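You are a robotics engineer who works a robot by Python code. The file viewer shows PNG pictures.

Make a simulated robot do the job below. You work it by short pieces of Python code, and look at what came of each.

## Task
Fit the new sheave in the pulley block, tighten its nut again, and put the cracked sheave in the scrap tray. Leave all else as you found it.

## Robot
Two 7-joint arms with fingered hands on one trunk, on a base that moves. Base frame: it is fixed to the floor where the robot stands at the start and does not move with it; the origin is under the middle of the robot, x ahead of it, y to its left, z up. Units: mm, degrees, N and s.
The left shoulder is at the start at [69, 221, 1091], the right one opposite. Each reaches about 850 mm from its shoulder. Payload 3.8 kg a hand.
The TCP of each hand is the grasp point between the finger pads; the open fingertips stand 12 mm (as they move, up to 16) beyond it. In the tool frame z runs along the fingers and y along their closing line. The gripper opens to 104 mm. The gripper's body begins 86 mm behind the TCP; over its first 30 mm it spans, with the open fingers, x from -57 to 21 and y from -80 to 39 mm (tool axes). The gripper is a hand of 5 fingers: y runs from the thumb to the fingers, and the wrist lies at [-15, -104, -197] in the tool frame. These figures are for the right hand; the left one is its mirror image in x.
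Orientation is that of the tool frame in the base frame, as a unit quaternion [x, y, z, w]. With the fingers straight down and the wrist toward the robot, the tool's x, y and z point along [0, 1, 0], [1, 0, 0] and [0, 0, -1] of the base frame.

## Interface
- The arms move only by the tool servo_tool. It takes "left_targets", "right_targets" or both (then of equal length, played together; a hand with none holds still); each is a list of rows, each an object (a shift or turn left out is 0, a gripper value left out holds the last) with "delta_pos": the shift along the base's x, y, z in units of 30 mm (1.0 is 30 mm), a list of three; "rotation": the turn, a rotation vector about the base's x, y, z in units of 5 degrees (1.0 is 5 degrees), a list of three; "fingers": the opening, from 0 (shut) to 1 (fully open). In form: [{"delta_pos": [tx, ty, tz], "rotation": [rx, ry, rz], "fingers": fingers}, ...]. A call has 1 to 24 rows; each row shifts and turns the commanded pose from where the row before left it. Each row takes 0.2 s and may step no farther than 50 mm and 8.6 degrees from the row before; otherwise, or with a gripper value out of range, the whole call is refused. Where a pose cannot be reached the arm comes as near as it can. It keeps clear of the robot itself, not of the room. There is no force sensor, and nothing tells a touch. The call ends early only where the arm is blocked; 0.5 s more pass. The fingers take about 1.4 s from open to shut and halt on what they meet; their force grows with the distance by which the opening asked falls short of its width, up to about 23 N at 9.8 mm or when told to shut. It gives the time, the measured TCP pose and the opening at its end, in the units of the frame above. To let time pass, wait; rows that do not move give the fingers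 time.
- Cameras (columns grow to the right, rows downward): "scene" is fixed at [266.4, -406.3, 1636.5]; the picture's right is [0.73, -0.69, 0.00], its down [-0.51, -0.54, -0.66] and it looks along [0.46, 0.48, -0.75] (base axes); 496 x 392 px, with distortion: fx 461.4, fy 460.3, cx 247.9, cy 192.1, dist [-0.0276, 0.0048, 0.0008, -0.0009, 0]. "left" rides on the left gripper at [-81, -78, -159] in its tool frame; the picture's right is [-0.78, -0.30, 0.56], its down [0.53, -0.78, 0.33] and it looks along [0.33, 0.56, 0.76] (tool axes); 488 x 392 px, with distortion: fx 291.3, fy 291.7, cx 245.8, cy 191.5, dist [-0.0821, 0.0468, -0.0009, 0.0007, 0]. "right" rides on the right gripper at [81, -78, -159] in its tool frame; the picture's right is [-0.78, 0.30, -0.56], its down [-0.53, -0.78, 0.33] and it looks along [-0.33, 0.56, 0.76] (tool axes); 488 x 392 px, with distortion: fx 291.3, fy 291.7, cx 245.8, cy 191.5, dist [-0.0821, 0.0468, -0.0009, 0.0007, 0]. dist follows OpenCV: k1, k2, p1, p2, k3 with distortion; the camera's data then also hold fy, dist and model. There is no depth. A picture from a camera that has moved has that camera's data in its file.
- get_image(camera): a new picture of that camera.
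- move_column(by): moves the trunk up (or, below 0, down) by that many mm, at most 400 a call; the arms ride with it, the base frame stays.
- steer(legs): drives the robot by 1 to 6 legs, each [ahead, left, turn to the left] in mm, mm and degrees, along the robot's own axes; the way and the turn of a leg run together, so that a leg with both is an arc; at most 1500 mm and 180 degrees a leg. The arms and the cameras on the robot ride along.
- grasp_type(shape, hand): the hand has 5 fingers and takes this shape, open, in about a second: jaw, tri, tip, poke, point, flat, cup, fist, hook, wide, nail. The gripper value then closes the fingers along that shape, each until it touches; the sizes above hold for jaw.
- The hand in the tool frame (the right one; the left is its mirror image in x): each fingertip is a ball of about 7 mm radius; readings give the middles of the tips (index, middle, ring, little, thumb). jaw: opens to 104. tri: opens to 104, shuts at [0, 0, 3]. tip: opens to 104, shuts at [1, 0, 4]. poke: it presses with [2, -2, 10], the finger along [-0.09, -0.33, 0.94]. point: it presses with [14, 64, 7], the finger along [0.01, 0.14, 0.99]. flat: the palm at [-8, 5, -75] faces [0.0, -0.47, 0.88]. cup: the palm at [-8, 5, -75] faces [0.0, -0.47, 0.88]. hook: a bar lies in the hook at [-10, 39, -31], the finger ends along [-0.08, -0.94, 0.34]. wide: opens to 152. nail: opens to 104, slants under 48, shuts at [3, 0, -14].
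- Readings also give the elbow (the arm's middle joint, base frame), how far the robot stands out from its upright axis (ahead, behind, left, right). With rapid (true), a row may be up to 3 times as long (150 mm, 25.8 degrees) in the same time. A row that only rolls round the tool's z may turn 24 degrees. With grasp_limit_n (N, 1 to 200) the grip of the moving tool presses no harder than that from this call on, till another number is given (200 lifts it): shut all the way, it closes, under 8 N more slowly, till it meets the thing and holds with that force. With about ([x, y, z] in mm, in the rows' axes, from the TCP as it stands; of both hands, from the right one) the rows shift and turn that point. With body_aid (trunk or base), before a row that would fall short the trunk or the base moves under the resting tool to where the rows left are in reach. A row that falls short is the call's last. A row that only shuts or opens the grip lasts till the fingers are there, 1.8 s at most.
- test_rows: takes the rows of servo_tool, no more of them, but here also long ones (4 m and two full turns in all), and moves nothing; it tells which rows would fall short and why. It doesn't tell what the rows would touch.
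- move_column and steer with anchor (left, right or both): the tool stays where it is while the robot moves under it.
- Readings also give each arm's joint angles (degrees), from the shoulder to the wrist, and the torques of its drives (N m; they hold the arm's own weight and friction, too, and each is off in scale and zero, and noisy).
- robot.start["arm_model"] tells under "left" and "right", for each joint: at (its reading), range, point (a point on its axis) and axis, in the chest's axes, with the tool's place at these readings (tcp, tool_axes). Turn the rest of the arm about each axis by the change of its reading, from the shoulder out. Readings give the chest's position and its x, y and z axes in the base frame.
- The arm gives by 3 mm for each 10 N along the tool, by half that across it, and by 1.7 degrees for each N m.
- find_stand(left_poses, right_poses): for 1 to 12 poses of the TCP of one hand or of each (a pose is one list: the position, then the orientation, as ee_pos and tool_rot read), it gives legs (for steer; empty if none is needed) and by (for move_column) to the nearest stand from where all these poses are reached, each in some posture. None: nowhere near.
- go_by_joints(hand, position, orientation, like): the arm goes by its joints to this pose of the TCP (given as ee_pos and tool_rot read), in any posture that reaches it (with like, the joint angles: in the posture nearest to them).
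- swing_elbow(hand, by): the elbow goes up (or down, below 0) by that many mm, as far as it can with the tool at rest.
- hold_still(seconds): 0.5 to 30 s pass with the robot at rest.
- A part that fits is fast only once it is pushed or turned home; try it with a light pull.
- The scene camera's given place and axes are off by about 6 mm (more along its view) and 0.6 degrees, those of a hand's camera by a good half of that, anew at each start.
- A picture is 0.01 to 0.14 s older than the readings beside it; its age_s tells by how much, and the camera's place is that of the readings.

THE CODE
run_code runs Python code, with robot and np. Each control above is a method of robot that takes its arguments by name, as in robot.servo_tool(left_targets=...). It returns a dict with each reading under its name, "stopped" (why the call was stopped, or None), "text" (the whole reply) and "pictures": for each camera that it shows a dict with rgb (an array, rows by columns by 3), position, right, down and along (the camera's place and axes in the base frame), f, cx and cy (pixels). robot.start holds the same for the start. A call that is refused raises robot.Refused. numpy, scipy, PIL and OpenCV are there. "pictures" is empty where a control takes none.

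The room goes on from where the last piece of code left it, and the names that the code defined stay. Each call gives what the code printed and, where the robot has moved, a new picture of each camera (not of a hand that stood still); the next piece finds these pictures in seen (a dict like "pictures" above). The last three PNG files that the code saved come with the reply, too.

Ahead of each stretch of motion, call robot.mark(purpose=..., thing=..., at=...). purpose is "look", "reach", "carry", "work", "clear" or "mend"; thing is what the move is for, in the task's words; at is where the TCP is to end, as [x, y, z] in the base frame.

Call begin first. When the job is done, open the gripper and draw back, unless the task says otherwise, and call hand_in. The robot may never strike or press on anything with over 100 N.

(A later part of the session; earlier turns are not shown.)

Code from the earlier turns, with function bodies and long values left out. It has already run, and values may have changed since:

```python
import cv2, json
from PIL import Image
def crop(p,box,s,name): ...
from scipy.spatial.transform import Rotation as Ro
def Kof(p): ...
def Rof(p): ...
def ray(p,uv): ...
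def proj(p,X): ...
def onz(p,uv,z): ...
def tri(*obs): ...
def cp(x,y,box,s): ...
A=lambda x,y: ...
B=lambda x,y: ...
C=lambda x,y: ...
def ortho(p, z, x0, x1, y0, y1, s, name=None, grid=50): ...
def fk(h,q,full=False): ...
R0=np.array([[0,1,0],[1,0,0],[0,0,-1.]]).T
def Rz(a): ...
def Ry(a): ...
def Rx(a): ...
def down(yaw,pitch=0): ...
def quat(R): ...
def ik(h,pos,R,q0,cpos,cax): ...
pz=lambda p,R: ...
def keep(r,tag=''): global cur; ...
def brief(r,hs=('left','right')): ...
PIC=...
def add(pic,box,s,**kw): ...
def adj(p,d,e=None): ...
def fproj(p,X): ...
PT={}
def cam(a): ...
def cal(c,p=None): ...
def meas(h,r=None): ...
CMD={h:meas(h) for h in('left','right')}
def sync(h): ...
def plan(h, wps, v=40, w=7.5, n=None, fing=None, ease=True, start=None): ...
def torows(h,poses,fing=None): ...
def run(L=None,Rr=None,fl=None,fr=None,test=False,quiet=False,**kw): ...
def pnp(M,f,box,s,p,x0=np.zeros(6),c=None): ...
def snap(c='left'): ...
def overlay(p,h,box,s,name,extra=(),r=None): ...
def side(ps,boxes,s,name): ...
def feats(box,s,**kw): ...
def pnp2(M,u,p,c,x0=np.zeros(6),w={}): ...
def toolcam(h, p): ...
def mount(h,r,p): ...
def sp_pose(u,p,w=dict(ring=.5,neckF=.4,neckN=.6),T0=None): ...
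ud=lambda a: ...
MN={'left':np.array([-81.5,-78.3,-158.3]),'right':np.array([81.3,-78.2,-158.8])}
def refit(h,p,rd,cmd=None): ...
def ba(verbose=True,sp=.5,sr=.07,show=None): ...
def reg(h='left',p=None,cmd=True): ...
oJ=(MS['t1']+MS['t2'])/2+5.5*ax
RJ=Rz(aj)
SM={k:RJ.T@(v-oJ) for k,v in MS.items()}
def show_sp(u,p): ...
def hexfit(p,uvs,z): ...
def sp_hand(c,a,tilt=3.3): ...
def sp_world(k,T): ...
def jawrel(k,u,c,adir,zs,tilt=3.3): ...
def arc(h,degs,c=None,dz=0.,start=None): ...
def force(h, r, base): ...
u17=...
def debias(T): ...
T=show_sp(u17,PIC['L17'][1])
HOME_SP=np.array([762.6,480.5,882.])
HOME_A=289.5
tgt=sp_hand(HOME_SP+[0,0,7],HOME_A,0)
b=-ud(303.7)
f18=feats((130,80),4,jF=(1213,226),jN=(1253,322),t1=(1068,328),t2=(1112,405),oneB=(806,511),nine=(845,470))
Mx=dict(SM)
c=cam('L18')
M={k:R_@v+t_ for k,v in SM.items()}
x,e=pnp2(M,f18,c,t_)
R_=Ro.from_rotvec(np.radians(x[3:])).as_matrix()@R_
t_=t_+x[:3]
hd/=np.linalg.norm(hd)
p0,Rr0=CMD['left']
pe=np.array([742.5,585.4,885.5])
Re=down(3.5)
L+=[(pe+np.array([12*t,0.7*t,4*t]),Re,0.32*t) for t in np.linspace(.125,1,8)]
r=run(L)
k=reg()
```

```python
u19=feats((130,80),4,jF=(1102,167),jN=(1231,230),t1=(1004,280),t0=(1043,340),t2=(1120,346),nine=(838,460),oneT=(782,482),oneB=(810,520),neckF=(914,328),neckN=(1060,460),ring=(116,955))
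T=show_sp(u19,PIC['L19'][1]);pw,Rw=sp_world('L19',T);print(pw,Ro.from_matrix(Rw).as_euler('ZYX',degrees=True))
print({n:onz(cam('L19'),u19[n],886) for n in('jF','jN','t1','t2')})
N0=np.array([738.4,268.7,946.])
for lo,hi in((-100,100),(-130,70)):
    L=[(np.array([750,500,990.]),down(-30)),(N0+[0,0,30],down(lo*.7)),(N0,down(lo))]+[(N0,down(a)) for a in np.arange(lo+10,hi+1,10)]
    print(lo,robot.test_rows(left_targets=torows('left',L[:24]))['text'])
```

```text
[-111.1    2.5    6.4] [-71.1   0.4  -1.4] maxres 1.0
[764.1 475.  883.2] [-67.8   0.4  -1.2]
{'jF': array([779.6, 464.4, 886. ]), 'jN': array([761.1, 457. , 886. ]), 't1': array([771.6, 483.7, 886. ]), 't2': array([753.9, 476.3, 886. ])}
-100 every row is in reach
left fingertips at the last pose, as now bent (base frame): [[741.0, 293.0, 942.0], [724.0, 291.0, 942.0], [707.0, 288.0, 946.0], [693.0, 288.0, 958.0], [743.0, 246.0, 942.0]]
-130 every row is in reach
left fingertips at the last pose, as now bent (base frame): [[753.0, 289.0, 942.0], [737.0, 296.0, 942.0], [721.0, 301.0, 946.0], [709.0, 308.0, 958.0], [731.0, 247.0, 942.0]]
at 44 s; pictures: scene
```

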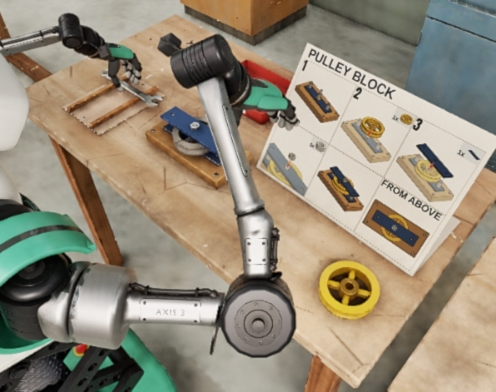

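```python
for lo,hi in((-146,94),(-116,124),(-176,64)):
    L=[(np.array([750,500,990.]),down(-30)),(N0+[0,0,30],down(lo*.7)),(N0,down(lo))]+[(N0,down(a)) for a in np.arange(lo+15,hi+1,15)]
    print(lo,robot.test_rows(left_targets=torows('left',L[:24]))['text'])
cpos=np.array(cur['chest position']);cax=cur['chest axes'];Rc=np.array(cax).T
q=np.array(cur['left_joint angles'])
for a in list(range(-26,-147,-30))+list(range(-116,125,30)):
    q,e=ik('left',N0,down(a),q,cpos,cax);T_,R_,pts=fk('left',q,True)
    print(a,q,round(e,1),'elbow',Rc@pts[3]+cpos,'wrist',Rc@pts[5]+cpos,'cam',N0+down(a)@MN['left'])
print(tri((cam('S'),cp(287,38,(250,35),5)),(cam('R1'),cp(776,0,(0,20),4))))
o,d=ray(cam('S'),cp(287,38,(250,35),5));n=np.cross(PT['cardBR']-PT['card'],PT['four']-PT['card']);print('card top left',o+d*((PT['card']-o)@n)/(d@n))
```

```text
-146 every row is in reach
left fingertips at the last pose, as now bent (base frame): [[744.0, 293.0, 942.0], [726.0, 292.0, 942.0], [710.0, 291.0, 946.0], [695.0, 292.0, 958.0], [741.0, 245.0, 942.0]]
-116 every row is in reach
left fingertips at the last pose, as now bent (base frame): [[731.0, 292.0, 942.0], [717.0, 283.0, 942.0], [703.0, 274.0, 946.0], [690.0, 267.0, 958.0], [753.0, 249.0, 942.0]]
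-176 every row is in reach
left fingertips at the last pose, as now bent (base frame): [[755.0, 287.0, 942.0], [740.0, 296.0, 942.0], [725.0, 303.0, 946.0], [713.0, 311.0, 958.0], [729.0, 248.0, 942.0]]
-26 [ 81.4  36.3 -58.7 110.9  56.6 -84.4  38.4] 0.0 elbow [ 511.   599.  1019.4] wrist [ 651.1  327.9 1143.3] cam [ 632.3  229.8 1104.3]
-56 [ 78.5  36.4 -53.1 103.2  74.6 -78.3   1.3] 0.0 elbow [ 506.8  600.7 1010. ] wrist [ 692.4  363.6 1143.3] cam [ 627.   288.  1104.3]
-86 [ 79.   30.  -49.7  89.3  90.  -86.4 -34.5] 0.0 elbow [ 521.9  573.2 1007.5] wrist [ 746.1  373.9 1143.3] cam [ 651.6  341.1 1104.3]
-116 [  83.6   20.6  -50.3   72.    98.1 -101.6  -65.3] 0.0 elbow [ 544.2  528.2 1022.7] wrist [ 797.7  356.  1143.3] cam [ 699.5  374.8 1104.3]
-146 [  96.1   13.2  -67.4   53.8  110.5 -112.   -96.6] 0.0 elbow [ 561.2  487.  1074.8] wrist [ 833.4  314.6 1143.3] cam [ 757.7  380.1 1104.3]
-116 [ 91.5  25.3 -64.2  72.  109.3 -94.1 -67.1] 0.0 elbow [ 544.3  547.2 1055.6] wrist [ 797.7  356.  1143.3] cam [ 699.5  374.8 1104.3]
-86 [ 88.5  35.3 -63.7  89.3  99.9 -77.7 -35.3] 0.0 elbow [ 520.8  593.9 1047. ] wrist [ 746.1  373.9 1143.3] cam [ 651.6  341.1 1104.3]
-56 [ 87.7  40.7 -64.7 103.2  81.  -70.9   2.9] 0.0 elbow [ 505.6  616.9 1046.3] wrist [ 692.4  363.6 1143.3] cam [ 627.   288.  1104.3]
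-26 [ 88.3  39.1 -66.5 110.9  60.7 -79.6  41.3] 0.0 elbow [ 510.7  609.8 1047.1] wrist [ 651.1  327.9 1143.3] cam [ 632.3  229.8 1104.3]
4 [ 90.5  31.5 -69.6 110.4  49.  -97.8  72.4] 0.0 elbow [ 531.4  575.5 1050.8] wrist [ 633.2  276.3 1143.3] cam [ 666.   181.9 1104.3]
34 [  98.8   22.8  -78.6  101.9   52.6 -112.   102. ] 0.0 elbow [ 551.4  533.2 1083.5] wrist [ 643.4  222.7 1143.3] cam [ 719.1  157.3 1104.3]
64 [ 116.3   13.3  -98.6   87.5   77.9 -112.   132.3] 0.0 elbow [ 553.8  485.3 1161.1] wrist [ 679.1  181.4 1143.3] cam [ 777.3  162.6 1104.3]
94 [ 124.2    2.4 -113.    70.   102.6 -112.   152.4] 0.0 elbow [ 546.3  431.6 1193.3] wrist [ 730.7  163.4 1143.3] cam [ 825.2  196.3 1104.3]
124 [ 128.1   -8.5 -132.5   51.9  132.3 -112.   166.7] 0.0 elbow [ 535.9  381.9 1201.1] wrist [ 784.4  173.7 1143.3] cam [ 849.8  249.4 1104.3]
(array([ 939. ,  138.2, 1085.9]), array([39.4, 39.4]))
card top left [ 950.1  132.6 1126.5]
at 44 s; pictures: scene
```

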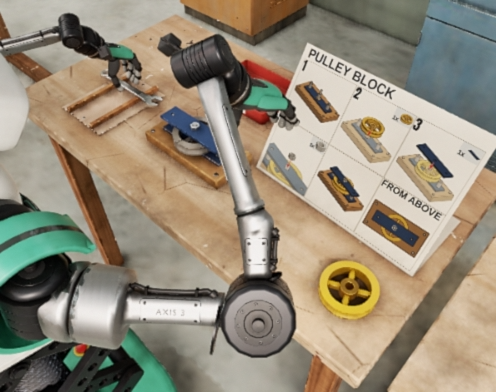

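```python
robot.mark(purpose='clear',thing='spanner',at=[752,578,930])
r=run(plan('left',[([753,584,930],down(1))],n=3,ease=False),fl=0.4,quiet=True)
r=keep(robot.grasp_type(shape='tri',hand='left'))
sync('right')
N0=np.array([738.4,268.7,945.3])
robot.mark(purpose='reach',thing='nut',at=N0.tolist())
L=plan('left',[([750,520,985],down(-30)),([742,340,995],down(-115)),(N0+[0,0,22],down(-146.3))],v=40,w=8.2)
Rr=plan('right',[([660,-120,1085],down(0)),([685,-215,1000],down(0))],n=len(L))
run(L,Rr,test=True)
r=run(L,Rr,fl=0.36);print(r['left_fingertips'])
k=reg();overlay(cam(k),'left',(160,140,340,320),6,'b.png',extra=[[np.array([739.1,268.6,943.3])+11*ud(3.7+60*i) for i in range(6)]]);
k=reg('right');crop(cam(k),(110,170,290,340),6,'a.png')
```

```text
every row is in reach
left fingertips at the last pose, as now bent (base frame): [[687.0, 245.0, 964.0], [694.0, 230.0, 963.0], [760.0, 254.0, 1019.0], [766.0, 245.0, 1025.0], [788.0, 302.0, 965.0]]
right fingertips at the last pose, as now bent (base frame): [[743.0, -209.0, 998.0], [744.0, -226.0, 997.0], [744.0, -243.0, 1001.0], [742.0, -258.0, 1020.0], [626.0, -216.0, 999.0]]
t 51.4 stopped None
left [739.1, 269.0, 967.6] ypr [-146.1   -0.4   -0. ] w 38.1 q [100.5, 13.3, -71.2, 52.5, 115.7, -112.0, -96.3] tq [12.21, -1.04, 7.69, 1.53, 0.51, -0.15, 0.05]
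right [684.3, -217.1, 1000.8] ypr [-0.1  0.   0. ] w 103.3 q [72.1, 98.2, -44.8, 110.6, -90.3, 67.4, -164.0] tq [9.32, 6.7, 11.78, -0.86, -0.21, -1.11, 0.04]
left err [0.7 0.3 0.3] [-0.2  0.4  0.2]
right err [-0.7 -2.1  0.8] [ 0.   0.  -0.1]
[[-9.0, 26.3, 3.9], [9.0, 26.1, 2.5], [24.9, -6.9, -55.3], [36.4, -7.5, -60.9], [0.1, -26.6, 2.0]]
registered L20
registered R21
at 51 s; pictures: scene, right, left, b.png, a.png
```

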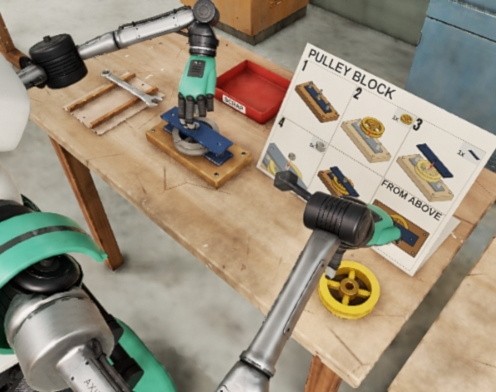

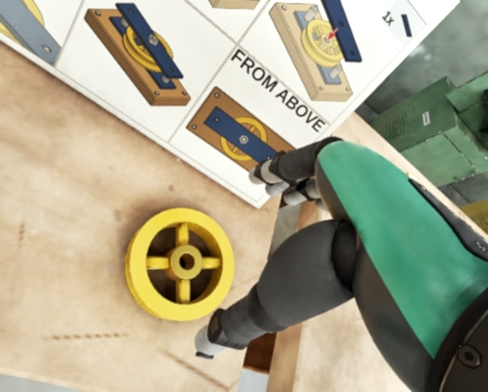

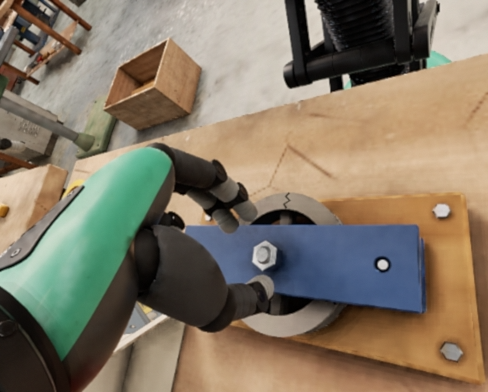

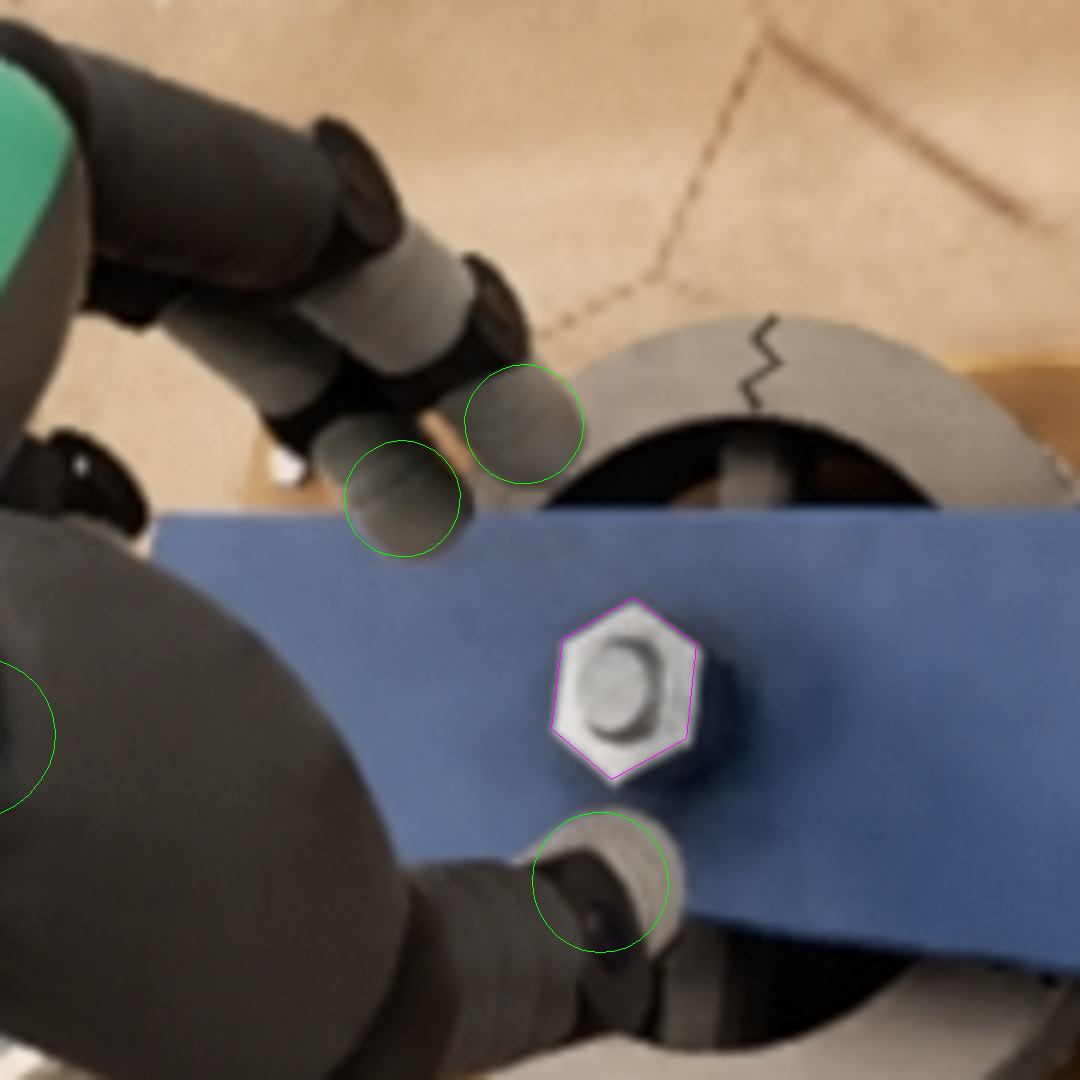

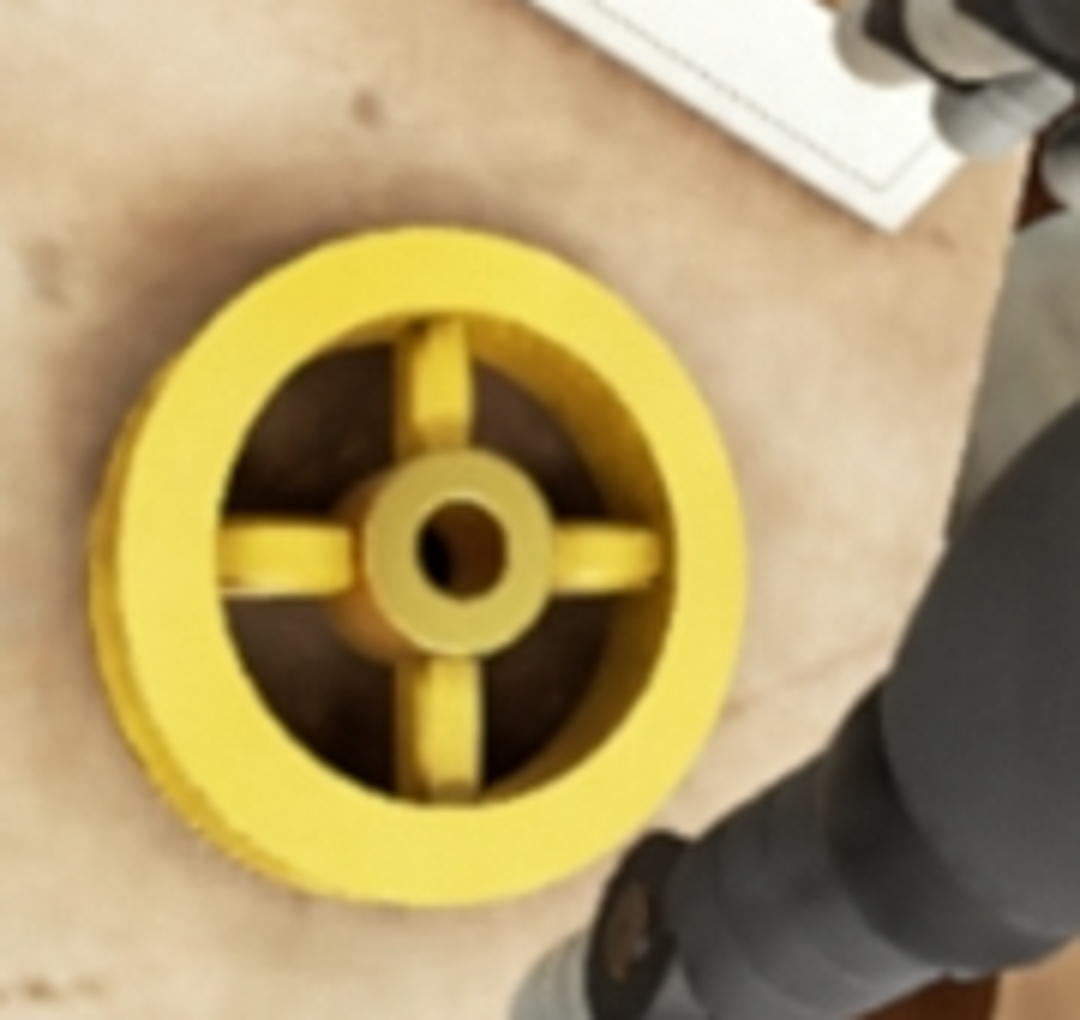

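```python
add('L20',(160,140),6,nut=(628,691),Y3=(655,277),Y4=(766,33))
def blob(p,uv,rad=7,dark=True):
    g=cv2.cvtColor(p['rgb'],cv2.COLOR_RGB2GRAY).astype(float);return g
crop(cam('L20'),(360,190,488,375),6,'c.png')
add('R21',(110,170),6,shv=(461,552),dot=(366,108),cardBR=(890,233))
robot.mark(purpose='work',thing='nut',at=N0.tolist())
r=run(plan('left',[(N0,down(-146.3))],n=3,ease=False),fl=0.28,quiet=True)
r=run([CMD['left']],fl=0.0,grasp_limit_n=8);print(r['left_fingertips'])
k=reg();overlay(cam(k),'left',(190,170,310,310),7,'a.png');
```

```text
t 53.6 stopped None
left [737.9, 268.4, 946.3] ypr [-146.1   -0.4   -0. ] w 11.7 q [98.3, 14.1, -71.4, 54.1, 114.5, -110.5, -97.0] tq [10.61, -1.03, 6.7, 0.99, 0.21, 0.03, -0.01]
left err [-0.5 -0.3  1. ] [-0.2  0.4  0.2]
[[-9.3, 11.1, 5.3], [9.1, 15.3, 3.8], [25.4, -6.9, -55.4], [36.0, -8.0, -61.9], [0.0, -17.1, 4.2]]
registered L22
at 54 s; pictures: scene, left, c.png, a.png
```

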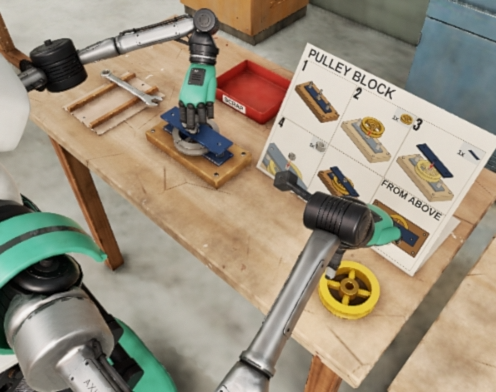

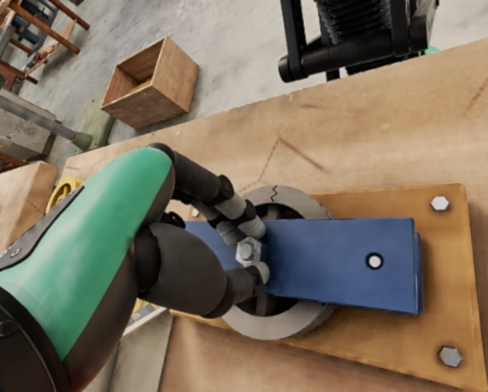

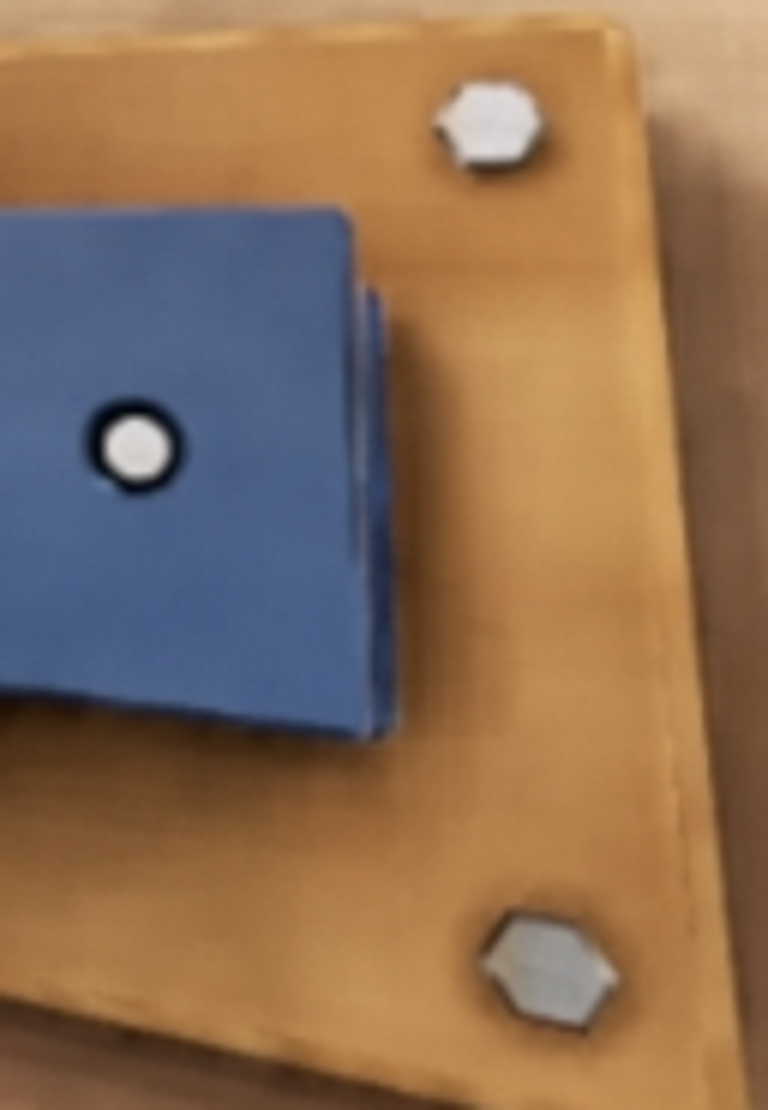

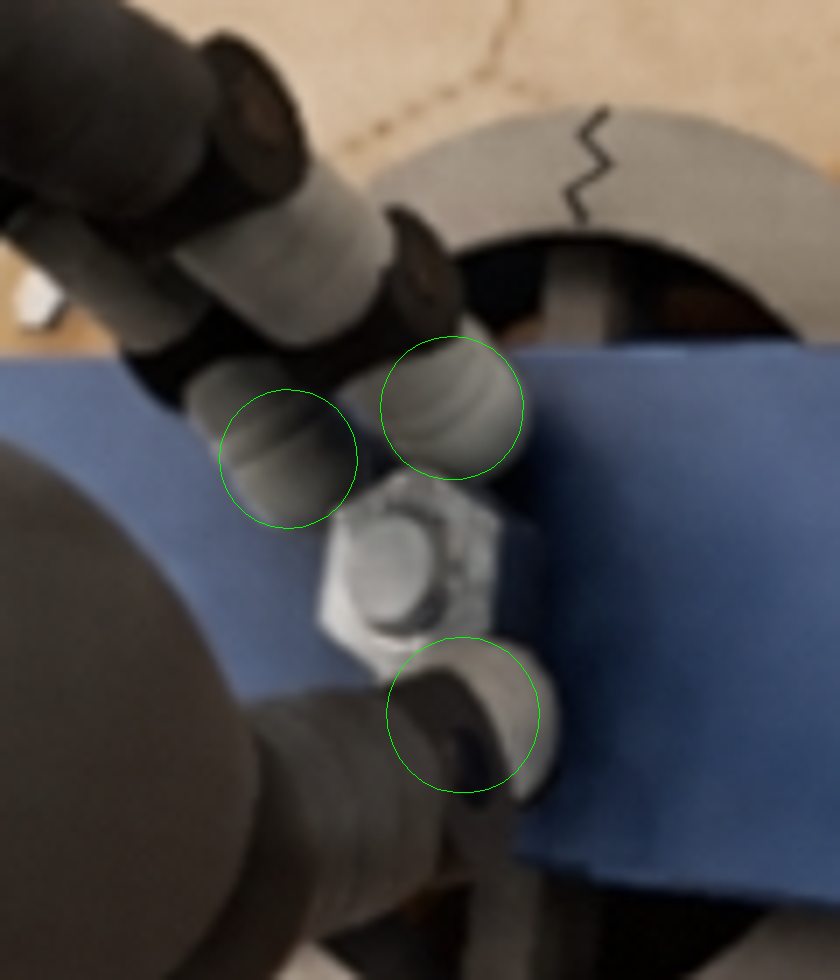

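```python
add('L20',(360,190),6,hL=(135,445),sNL=(490,124),sFL=(549,968))
add('L17',(130,80),4,Y1=(490,274),sNL=(607,790),nut=(992,228))
add('L15',(130,80),4,hL=(936,786),sFL=(720,916),Y1=(518,873),Y2=(473,168),pFL=(745,878))
add('L16',(130,80),4,hL=(820,750),Y2=(550,62),labTR=(391,242),labBR=(441,272),sFL=(626,826))
ba(show=['nut','hL','hR','Y1','railA','shv','sNL','sFL','jawN'])
c=cam('L22');tc=toolcam('left',c);Rt=Rof(c).T@Rof(tc)
hx22=[cp(*v,(190,170),7) for v in [(413,470),(503,517),(315,617),(333,515)]]
print([np.round(Rt.T@(onz(c,u,943.3)-c['position'])+tc['position'],1) for u in hx22])
```

```text
scene [1.06, 1.89, -1.5, 0.27, -0.09, -0.57] sd [2.33, 2.39, 2.42, 0.13, 0.12, 0.11]
left [1.93, -3.28, -0.06, 0.27, -0.23, -0.11] sd [0.48, 0.47, 0.65, 0.1, 0.1, 0.09]
right [0.53, 0.19, 3.01, 0.27, 0.04, 0.13] sd [1.31, 1.21, 1.62, 0.16, 0.16, 0.16]
S 0 rms 0.34 [('pFR', [0.3, -0.9]), ('trNR', [-0.1, -1.1]), ('jawF', [-0.6, 1.1])]
L0 [-0.05, -0.09, -0.01, 0.0, -0.02, -0.01] rms 0.35 [('four', [-1.0, 0.4])]
R0 [-0.1, -0.05, -0.07, 0.02, 0.01, 0.0] rms 0.14 []
L1 [-0.42, 0.21, 0.21, 0.03, 0.03, 0.0] rms 0.23 []
R1 [-0.21, 0.13, -0.19, 0.03, 0.04, 0.0] rms 0.46 [('trNR', [1.0, 0.2]), ('four', [0.1, 1.5])]
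L2 [0.1, -0.28, 0.16, -0.01, -0.03, 0.05] rms 0.37 []
L3 [-0.2, -0.49, -0.29, -0.01, -0.04, -0.01] rms 0.39 [('Y6', [-0.2, -0.9])]
L4 [0.11, 0.16, 0.34, -0.02, 0.03, -0.0] rms 0.31 []
L5 [0.46, 0.15, 0.21, -0.02, 0.03, 0.01] rms 0.46 [('rackFR', [-1.4, -0.0])]
L7 [0.16, -0.09, 0.06, -0.01, -0.0, 0.0] rms 0.21 []
L8 [-0.59, -0.3, -0.81, 0.02, -0.08, -0.08] rms 0.28 []
L13 [0.41, 0.25, -0.03, -0.01, 0.03, 0.01] rms 0.23 []
L15 [0.35, 0.23, 0.05, 0.06, -0.0, -0.0] rms 0.48 [('Y1', [0.4, 1.3])]
L16 [-0.1, 0.21, 0.21, -0.01, 0.03, 0.02] rms 0.37 [('Y2', [-1.1, -0.2])]
L17 [-0.15, 0.14, 0.02, 0.0, -0.0, -0.02] rms 0.24 []
L20 [-0.15, -0.08, -0.22, 0.01, 0.02, 0.02] rms 0.17 []
R21 [0.36, -0.14, 0.22, -0.03, -0.04, 0.0] rms 0.13 []
{'sNL': [688.0, 375.8, 890.5, 0.9], 'hR': [744.4, 190.7, 932.3, 0.8], 'hL': [734.5, 346.6, 932.1, 0.8], 'Y1': [840.9, 396.5, 859.8, 0.9], 'shv': [694.9, -224.0, 883.8, 2.0], 'sFL': [777.7, 381.6, 890.6, 0.9], 'railA': [812.0, 538.7, 878.0, 1.8], 'jawN': [758.3, 462.9, 885.4, 1.5], 'nut': [739.4, 268.8, 942.1, 0.9]}
[array([-4.2,  7. ,  2.3]), array([-11.3,  -2. ,   2.2]), array([11.1, -1. ,  2.2]), array([5.8, 7.4, 2.3])]
at 54 s; pictures: none, as the robot has not moved
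```

```python
NA=np.array([738.7,269.0])
def twist(a0,a1,z0,z1,step=12,f=None,xy=None):
    xy=NA if xy is None else xy
    n=int(np.ceil(abs(a1-a0)/step))+1;wt=np.ones(n);wt[0]=wt[-1]=.5;s=np.cumsum(wt)/wt.sum()
    return [(np.r_[xy,z0+(z1-z0)*t],down(a0+(a1-a0)*t))+(() if f is None else (f,)) for t in s]
r=run(twist(-146.3,93.7,945.3,945.6));print(r['left_fingertips'])
k=reg();HEX=lambda z,a=3.7:[np.array([739.4,268.7,z])+11*ud(a+60*i) for i in range(6)]
overlay(cam(k),'left',(190,170,310,310),7,'a.png',extra=[HEX(942.4)]);
```

```text
t 58.2 stopped None
left [739.4, 268.9, 947.9] ypr [94.2 -0.3 -0.1] w 13.3 q [122.5, 2.9, -110.4, 69.7, 100.0, -114.0, 152.8] tq [9.56, 0.31, 6.25, -0.98, 0.09, -0.77, 0.1]
left err [ 0.7 -0.1  2.3] [ 0.3 -0.1  0.5]
[[-9.4, 11.7, 2.7], [8.5, 12.9, 3.4], [24.9, -4.2, -66.7], [36.5, -5.2, -71.7], [0.0, -15.1, 2.6]]
registered L23
at 58 s; pictures: scene, left, a.png
```

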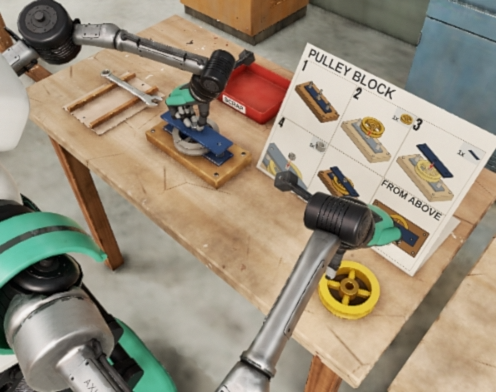

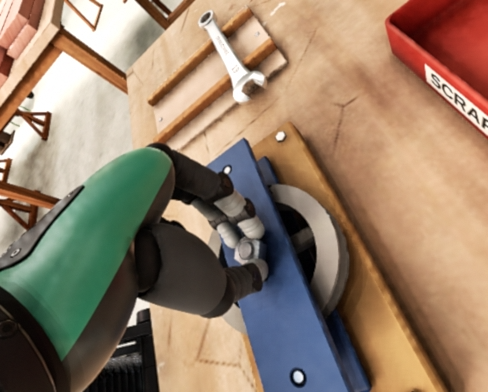

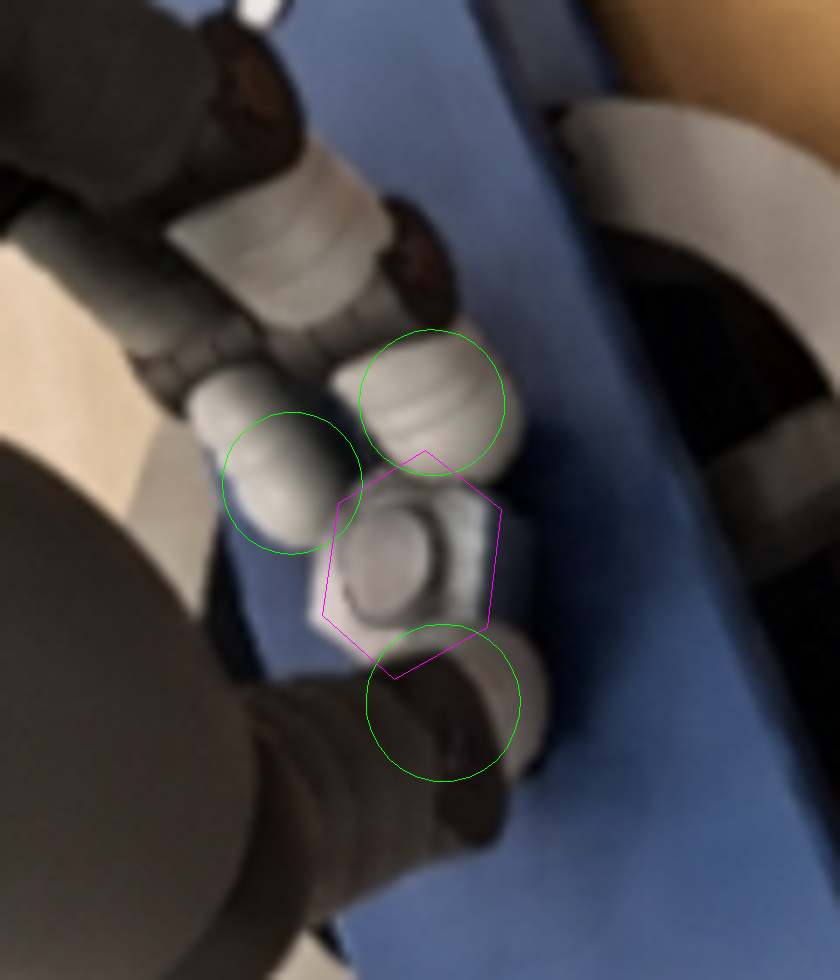

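```python
def back(a0,a1,z0,z1,op=.34):
    L=[(np.r_[NA,z0],down(a0),op)]+twist(a0,a1,z0,z1,step=17,f=op)+[(np.r_[NA,z1],down(a1),0.0)]
    return run(L,quiet=True)
r=back(93.7,-146.3,945.6,945.8);brief(r,['left']);print(r['left_fingertips'])
k=reg()
side([PIC['L22'][1],PIC[k][1]],[(222,222,282,282)]*2,11,'a.png')
side([PIC['L22'][1],PIC[k][1]],[(355,240,395,280)]*2,11,'b.png')
```

```text
t 64.3 stopped None
left [740.2, 269.4, 947.2] ypr [-146.1   -0.1   -0.2] w 11.5 q [107.6, 15.1, -91.2, 53.4, 130.6, -103.6, -102.1] tq [11.9, -0.4, 7.71, 0.6, 0.5, -0.08, 0.11]
[[-9.0, 12.7, 3.7], [9.0, 13.4, 4.5], [25.0, -7.1, -56.5], [35.8, -8.1, -63.1], [0.0, -15.1, 2.6]]
registered L24
at 64 s; pictures: scene, left, a.png, b.png
```

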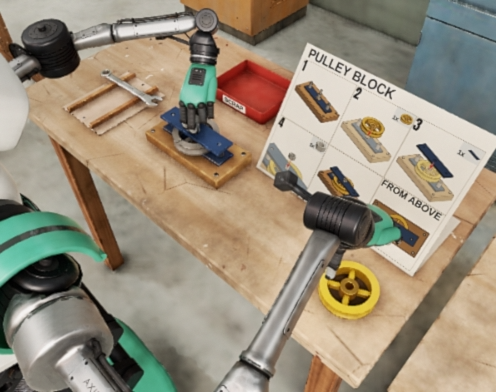

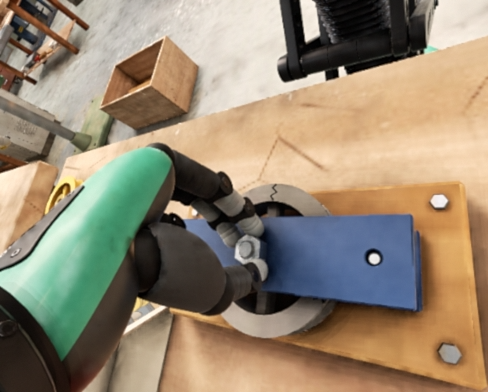

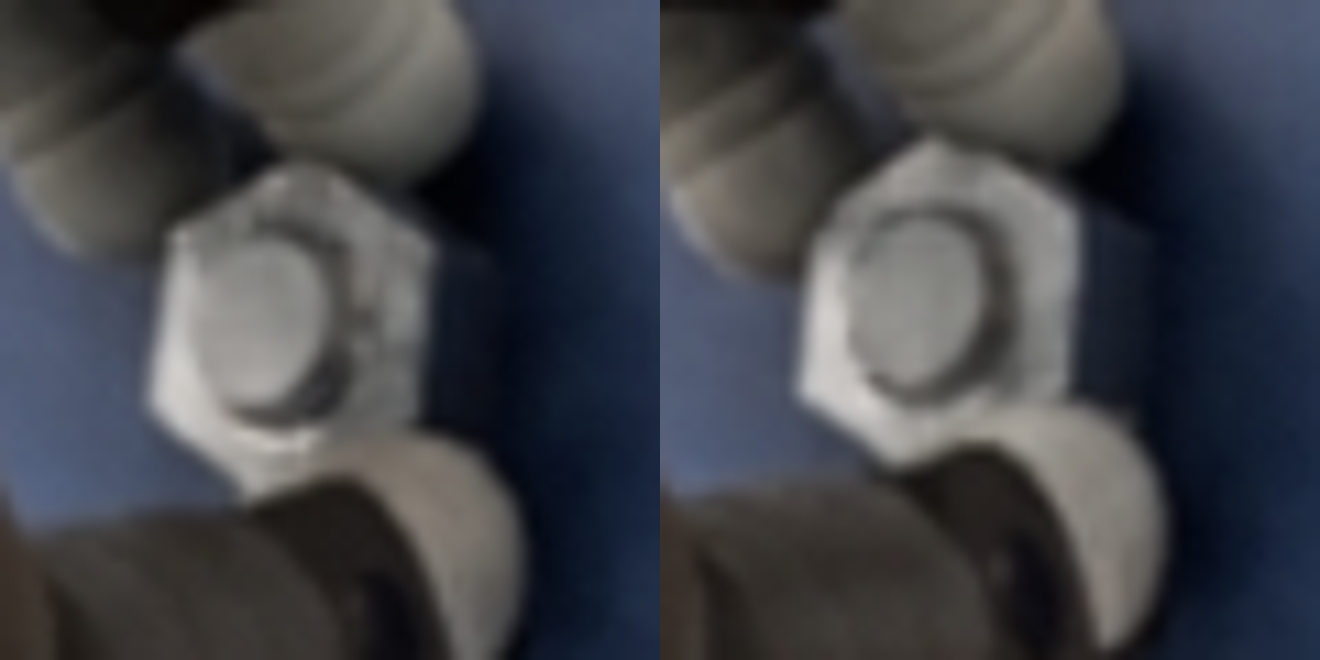

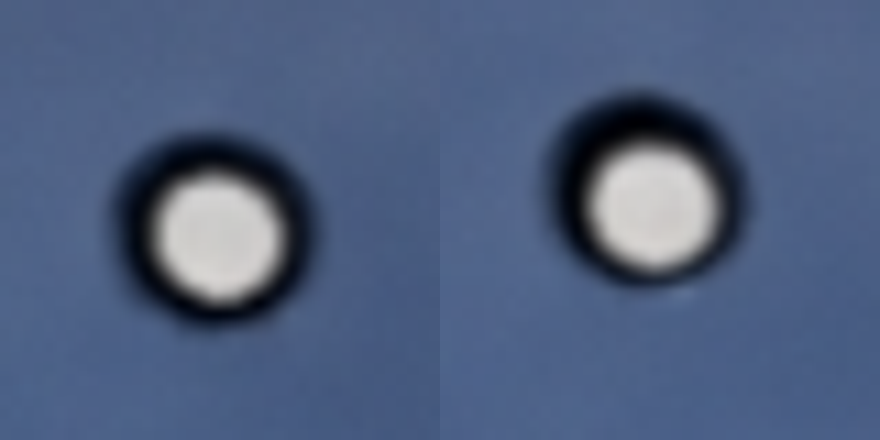

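```python
TURN=300.
def zs(T): return max(945.3,941+T/360*1.75)
tiles=[]
def tile(p,box=(218,215,288,285),s=5): return np.array(Image.fromarray(p['rgb']).crop(box).resize(((box[2]-box[0])*s,(box[3]-box[1])*s),Image.BICUBIC))
def sheet(tiles,name,n=4):
    t=tiles+[np.zeros_like(tiles[0])]*(-len(tiles)%n)
    Image.fromarray(np.vstack([np.hstack(t[i:i+n]) for i in range(0,len(t),n)])).save(name)
for i in range(4):
    z0=CMD['left'][0][2]
    r=run(twist(-146.3,93.7,z0,z0+1.17,step=15),quiet=True);TURN+=240
    print(TURN,r['time_s'],r['stopped'],r['left_ee_pos'],r['left_width'],r['left_joint angles']);tiles.append(tile(snap()))
    if r['stopped'] or r['left_width']<8:break
    r=back(93.7,-146.3,z0+1.17,zs(TURN))
    print('   ',r['time_s'],r['stopped'],r['left_ee_pos'],r['left_width'],r['left_joint angles']);tiles.append(tile(snap()))
    if r['stopped'] or r['left_width']<8:break
sheet(tiles,'a.png')
```

```text
540.0 68.2 None [740.5, 270.5, 947.8] 11.8 [128.6, 0.1, -119.2, 69.5, 108.8, -108.5, 150.8]
    74.7 None [739.2, 271.3, 945.6] 11.9 [107.2, 15.3, -90.6, 53.7, 129.9, -103.8, -102.3]
780.0 78.6 None [740.5, 270.9, 947.1] 10.7 [128.9, -0.2, -119.8, 69.6, 109.0, -108.2, 150.9]
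    84.7 None [739.2, 270.6, 945.7] 14.8 [108.6, 15.6, -92.7, 54.2, 132.0, -102.7, -102.4]
1020.0 88.6 None [739.3, 269.7, 948.4] 13.7 [129.3, 0.3, -119.2, 70.1, 109.0, -108.4, 151.2]
    94.7 None [738.0, 270.3, 947.6] 12.4 [108.7, 15.4, -92.5, 54.0, 131.9, -103.3, -102.3]
1260.0 98.5 None [742.9, 270.2, 948.4] 12.0 [128.2, 0.0, -119.1, 69.1, 108.5, -108.6, 150.9]
    104.6 None [737.3, 268.8, 948.4] 13.1 [108.7, 15.7, -92.5, 54.4, 132.2, -102.9, -102.3]
at 105 s; pictures: scene, a.png
```

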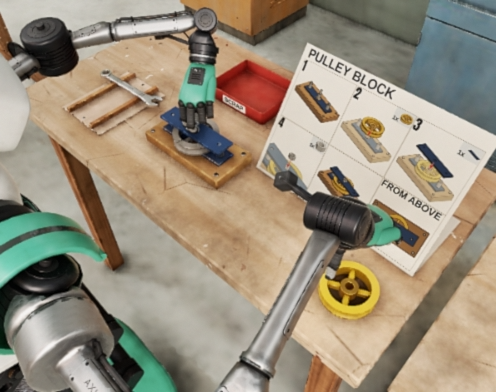

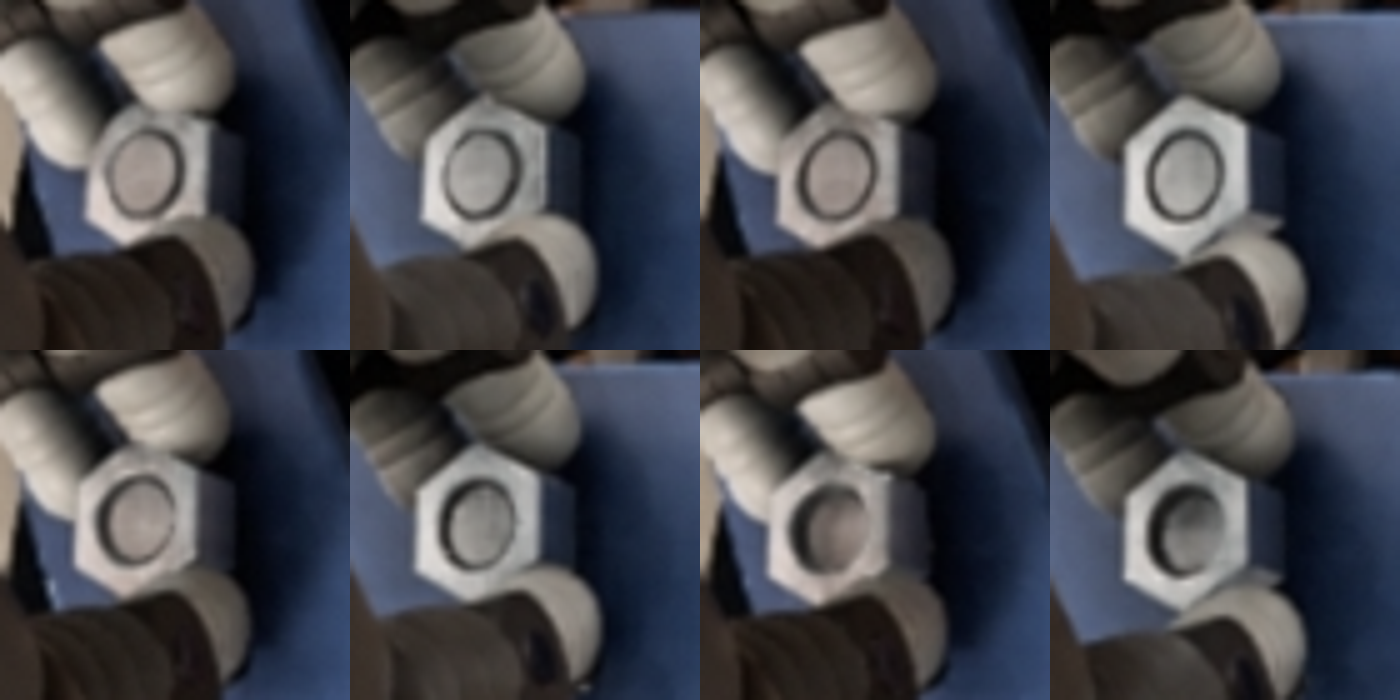

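```python
tiles=[]
for i in range(4):
    z0=CMD['left'][0][2]
    r=run(twist(-146.3,93.7,z0,z0+1.17,step=15),quiet=True);TURN+=240
    print(TURN,r['time_s'],r['stopped'],r['left_ee_pos'],r['left_width'],r['left_joint angles']);tiles.append(tile(snap()))
    if r['stopped'] or r['left_width']<8:break
    r=back(93.7,-146.3,z0+1.17,zs(TURN))
    print('   ',r['time_s'],r['stopped'],r['left_ee_pos'],r['left_width'],r['left_joint angles']);tiles.append(tile(snap()))
    if r['stopped'] or r['left_width']<8:break
sheet(tiles,'a.png')
k=reg();overlay(cam(k),'left',(190,170,310,310),7,'b.png',extra=[HEX(942.1+TURN/360*1.75),HEX(932.1+TURN/360*1.75)]);print(CMD['left'][0])
```

```text
1500.0 108.7 None [740.2, 269.7, 949.8] 10.7 [129.6, -0.1, -119.8, 69.5, 109.7, -108.5, 150.9]
    114.8 None [738.6, 269.9, 951.3] 10.6 [108.8, 15.6, -91.8, 54.3, 131.7, -103.3, -101.9]
1740.0 118.6 None [739.3, 270.4, 950.9] 10.7 [129.5, 0.7, -118.5, 70.3, 108.7, -109.0, 151.0]
    124.7 None [739.5, 269.3, 952.6] 11.0 [108.3, 15.5, -90.8, 54.1, 130.8, -103.9, -101.7]
1980.0 128.7 None [741.0, 269.9, 952.8] 11.9 [129.6, 0.1, -119.4, 69.5, 109.4, -108.8, 150.5]
    135.0 None [740.4, 270.2, 953.2] 11.3 [108.7, 15.1, -91.5, 53.4, 131.4, -104.0, -101.9]
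2220.0 138.9 None [740.1, 270.1, 954.2] 12.7 [129.4, -0.3, -120.3, 69.2, 109.8, -108.0, 150.4]
    145.0 None [739.3, 269.8, 954.7] 9.8 [109.0, 15.3, -91.4, 53.7, 131.7, -103.9, -101.7]
registered L25
[738.7 269.  951.8]
at 145 s; pictures: scene, left, a.png, b.png
```

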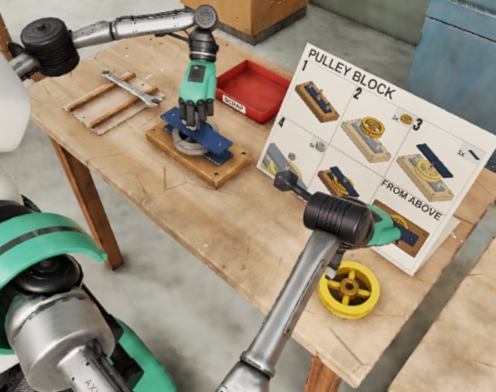

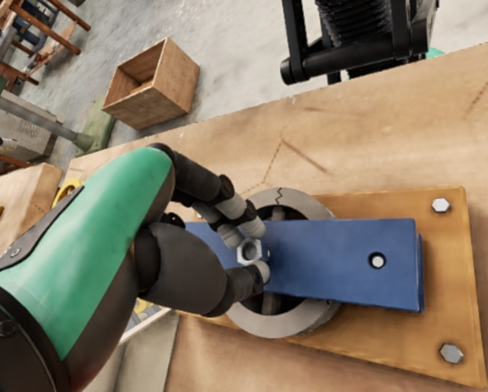

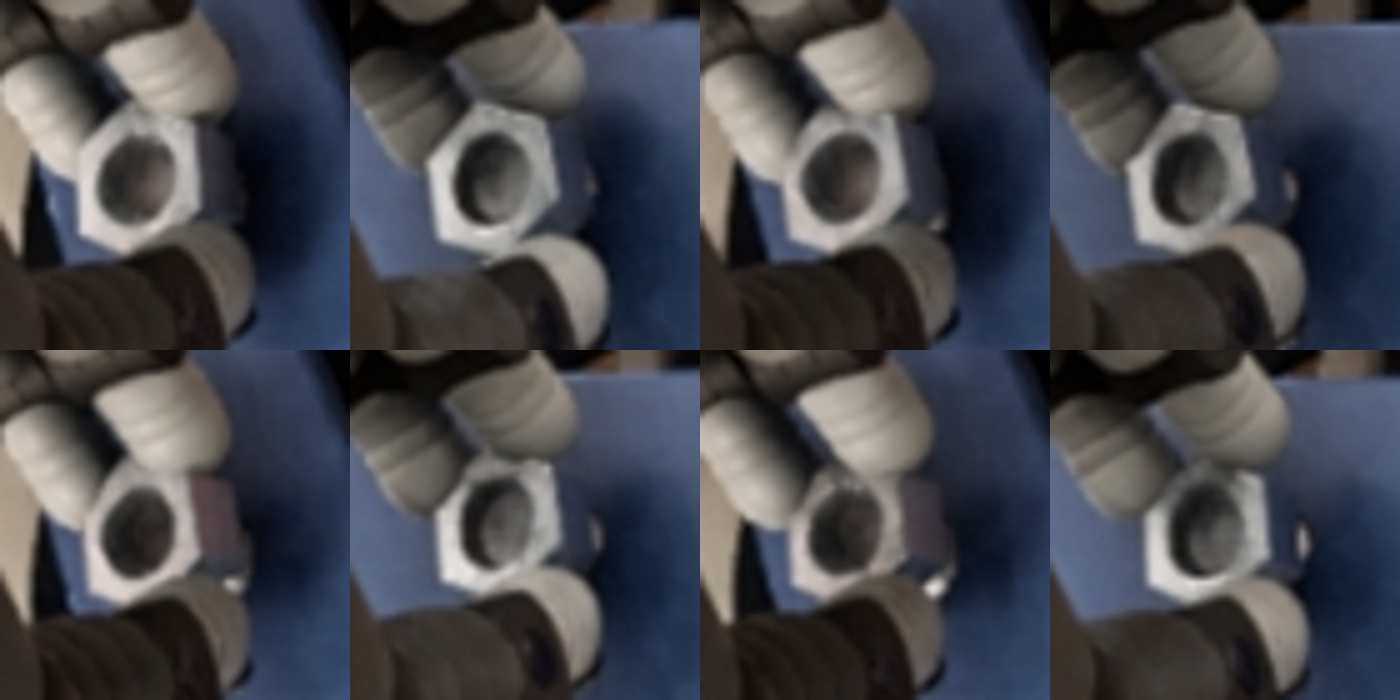

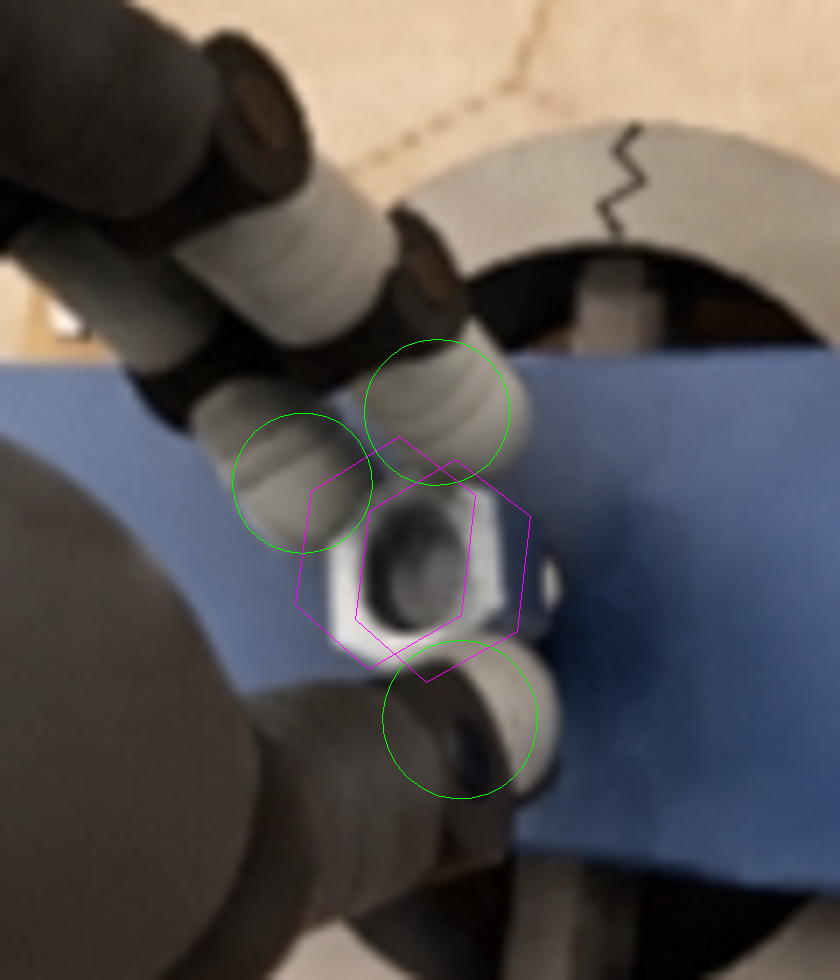

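```python
robot.mark(purpose='carry',thing='nut',at=[630,380,871.5])
a=-146.3
L=[(np.r_[NA,951.8],down(a),.24),(np.r_[NA,948],down(a),.24),(np.r_[NA,948],down(a),0.0)]
r=run(L,grasp_limit_n=6);print(r['left_fingertips'])
t1=tile(snap(),s=9)
r=run([(np.r_[NA,948+d],down(a)) for d in (2,5,9,14)]);print(r['left_fingertips'])
k=reg();sheet([t1,tile(PIC[k][1],s=9)],'a.png',2)
```

```text
t 147.5 stopped None
left [740.0, 267.9, 950.5] ypr [-146.1   -0.4    0.2] w 13.1 q [108.6, 15.3, -91.4, 53.7, 131.4, -103.7, -101.9] tq [12.55, -0.18, 8.43, 0.33, 0.54, -0.14, 0.07]
left err [ 1.3 -1.1  2.5] [-0.4  0.2  0.2]
[[-8.4, 11.1, 3.7], [9.0, 13.3, 3.7], [23.1, -7.0, -59.1], [36.4, -7.7, -66.2], [-0.8, -15.6, 3.4]]
t 148.8 stopped None
left [739.5, 271.1, 963.2] ypr [-146.1   -0.4    0.2] w 12.5 q [110.4, 14.9, -92.5, 52.8, 133.2, -104.5, -102.0] tq [12.82, -0.52, 8.36, 0.07, 0.49, -0.21, 0.03]
left err [0.8 2.1 1.2] [-0.4  0.2  0.2]
[[-8.4, 11.1, 3.7], [9.0, 13.3, 3.7], [24.7, -3.2, -64.5], [37.1, -6.4, -69.7], [-0.8, -15.6, 3.4]]
registered L26
at 149 s; pictures: scene, left, a.png
```

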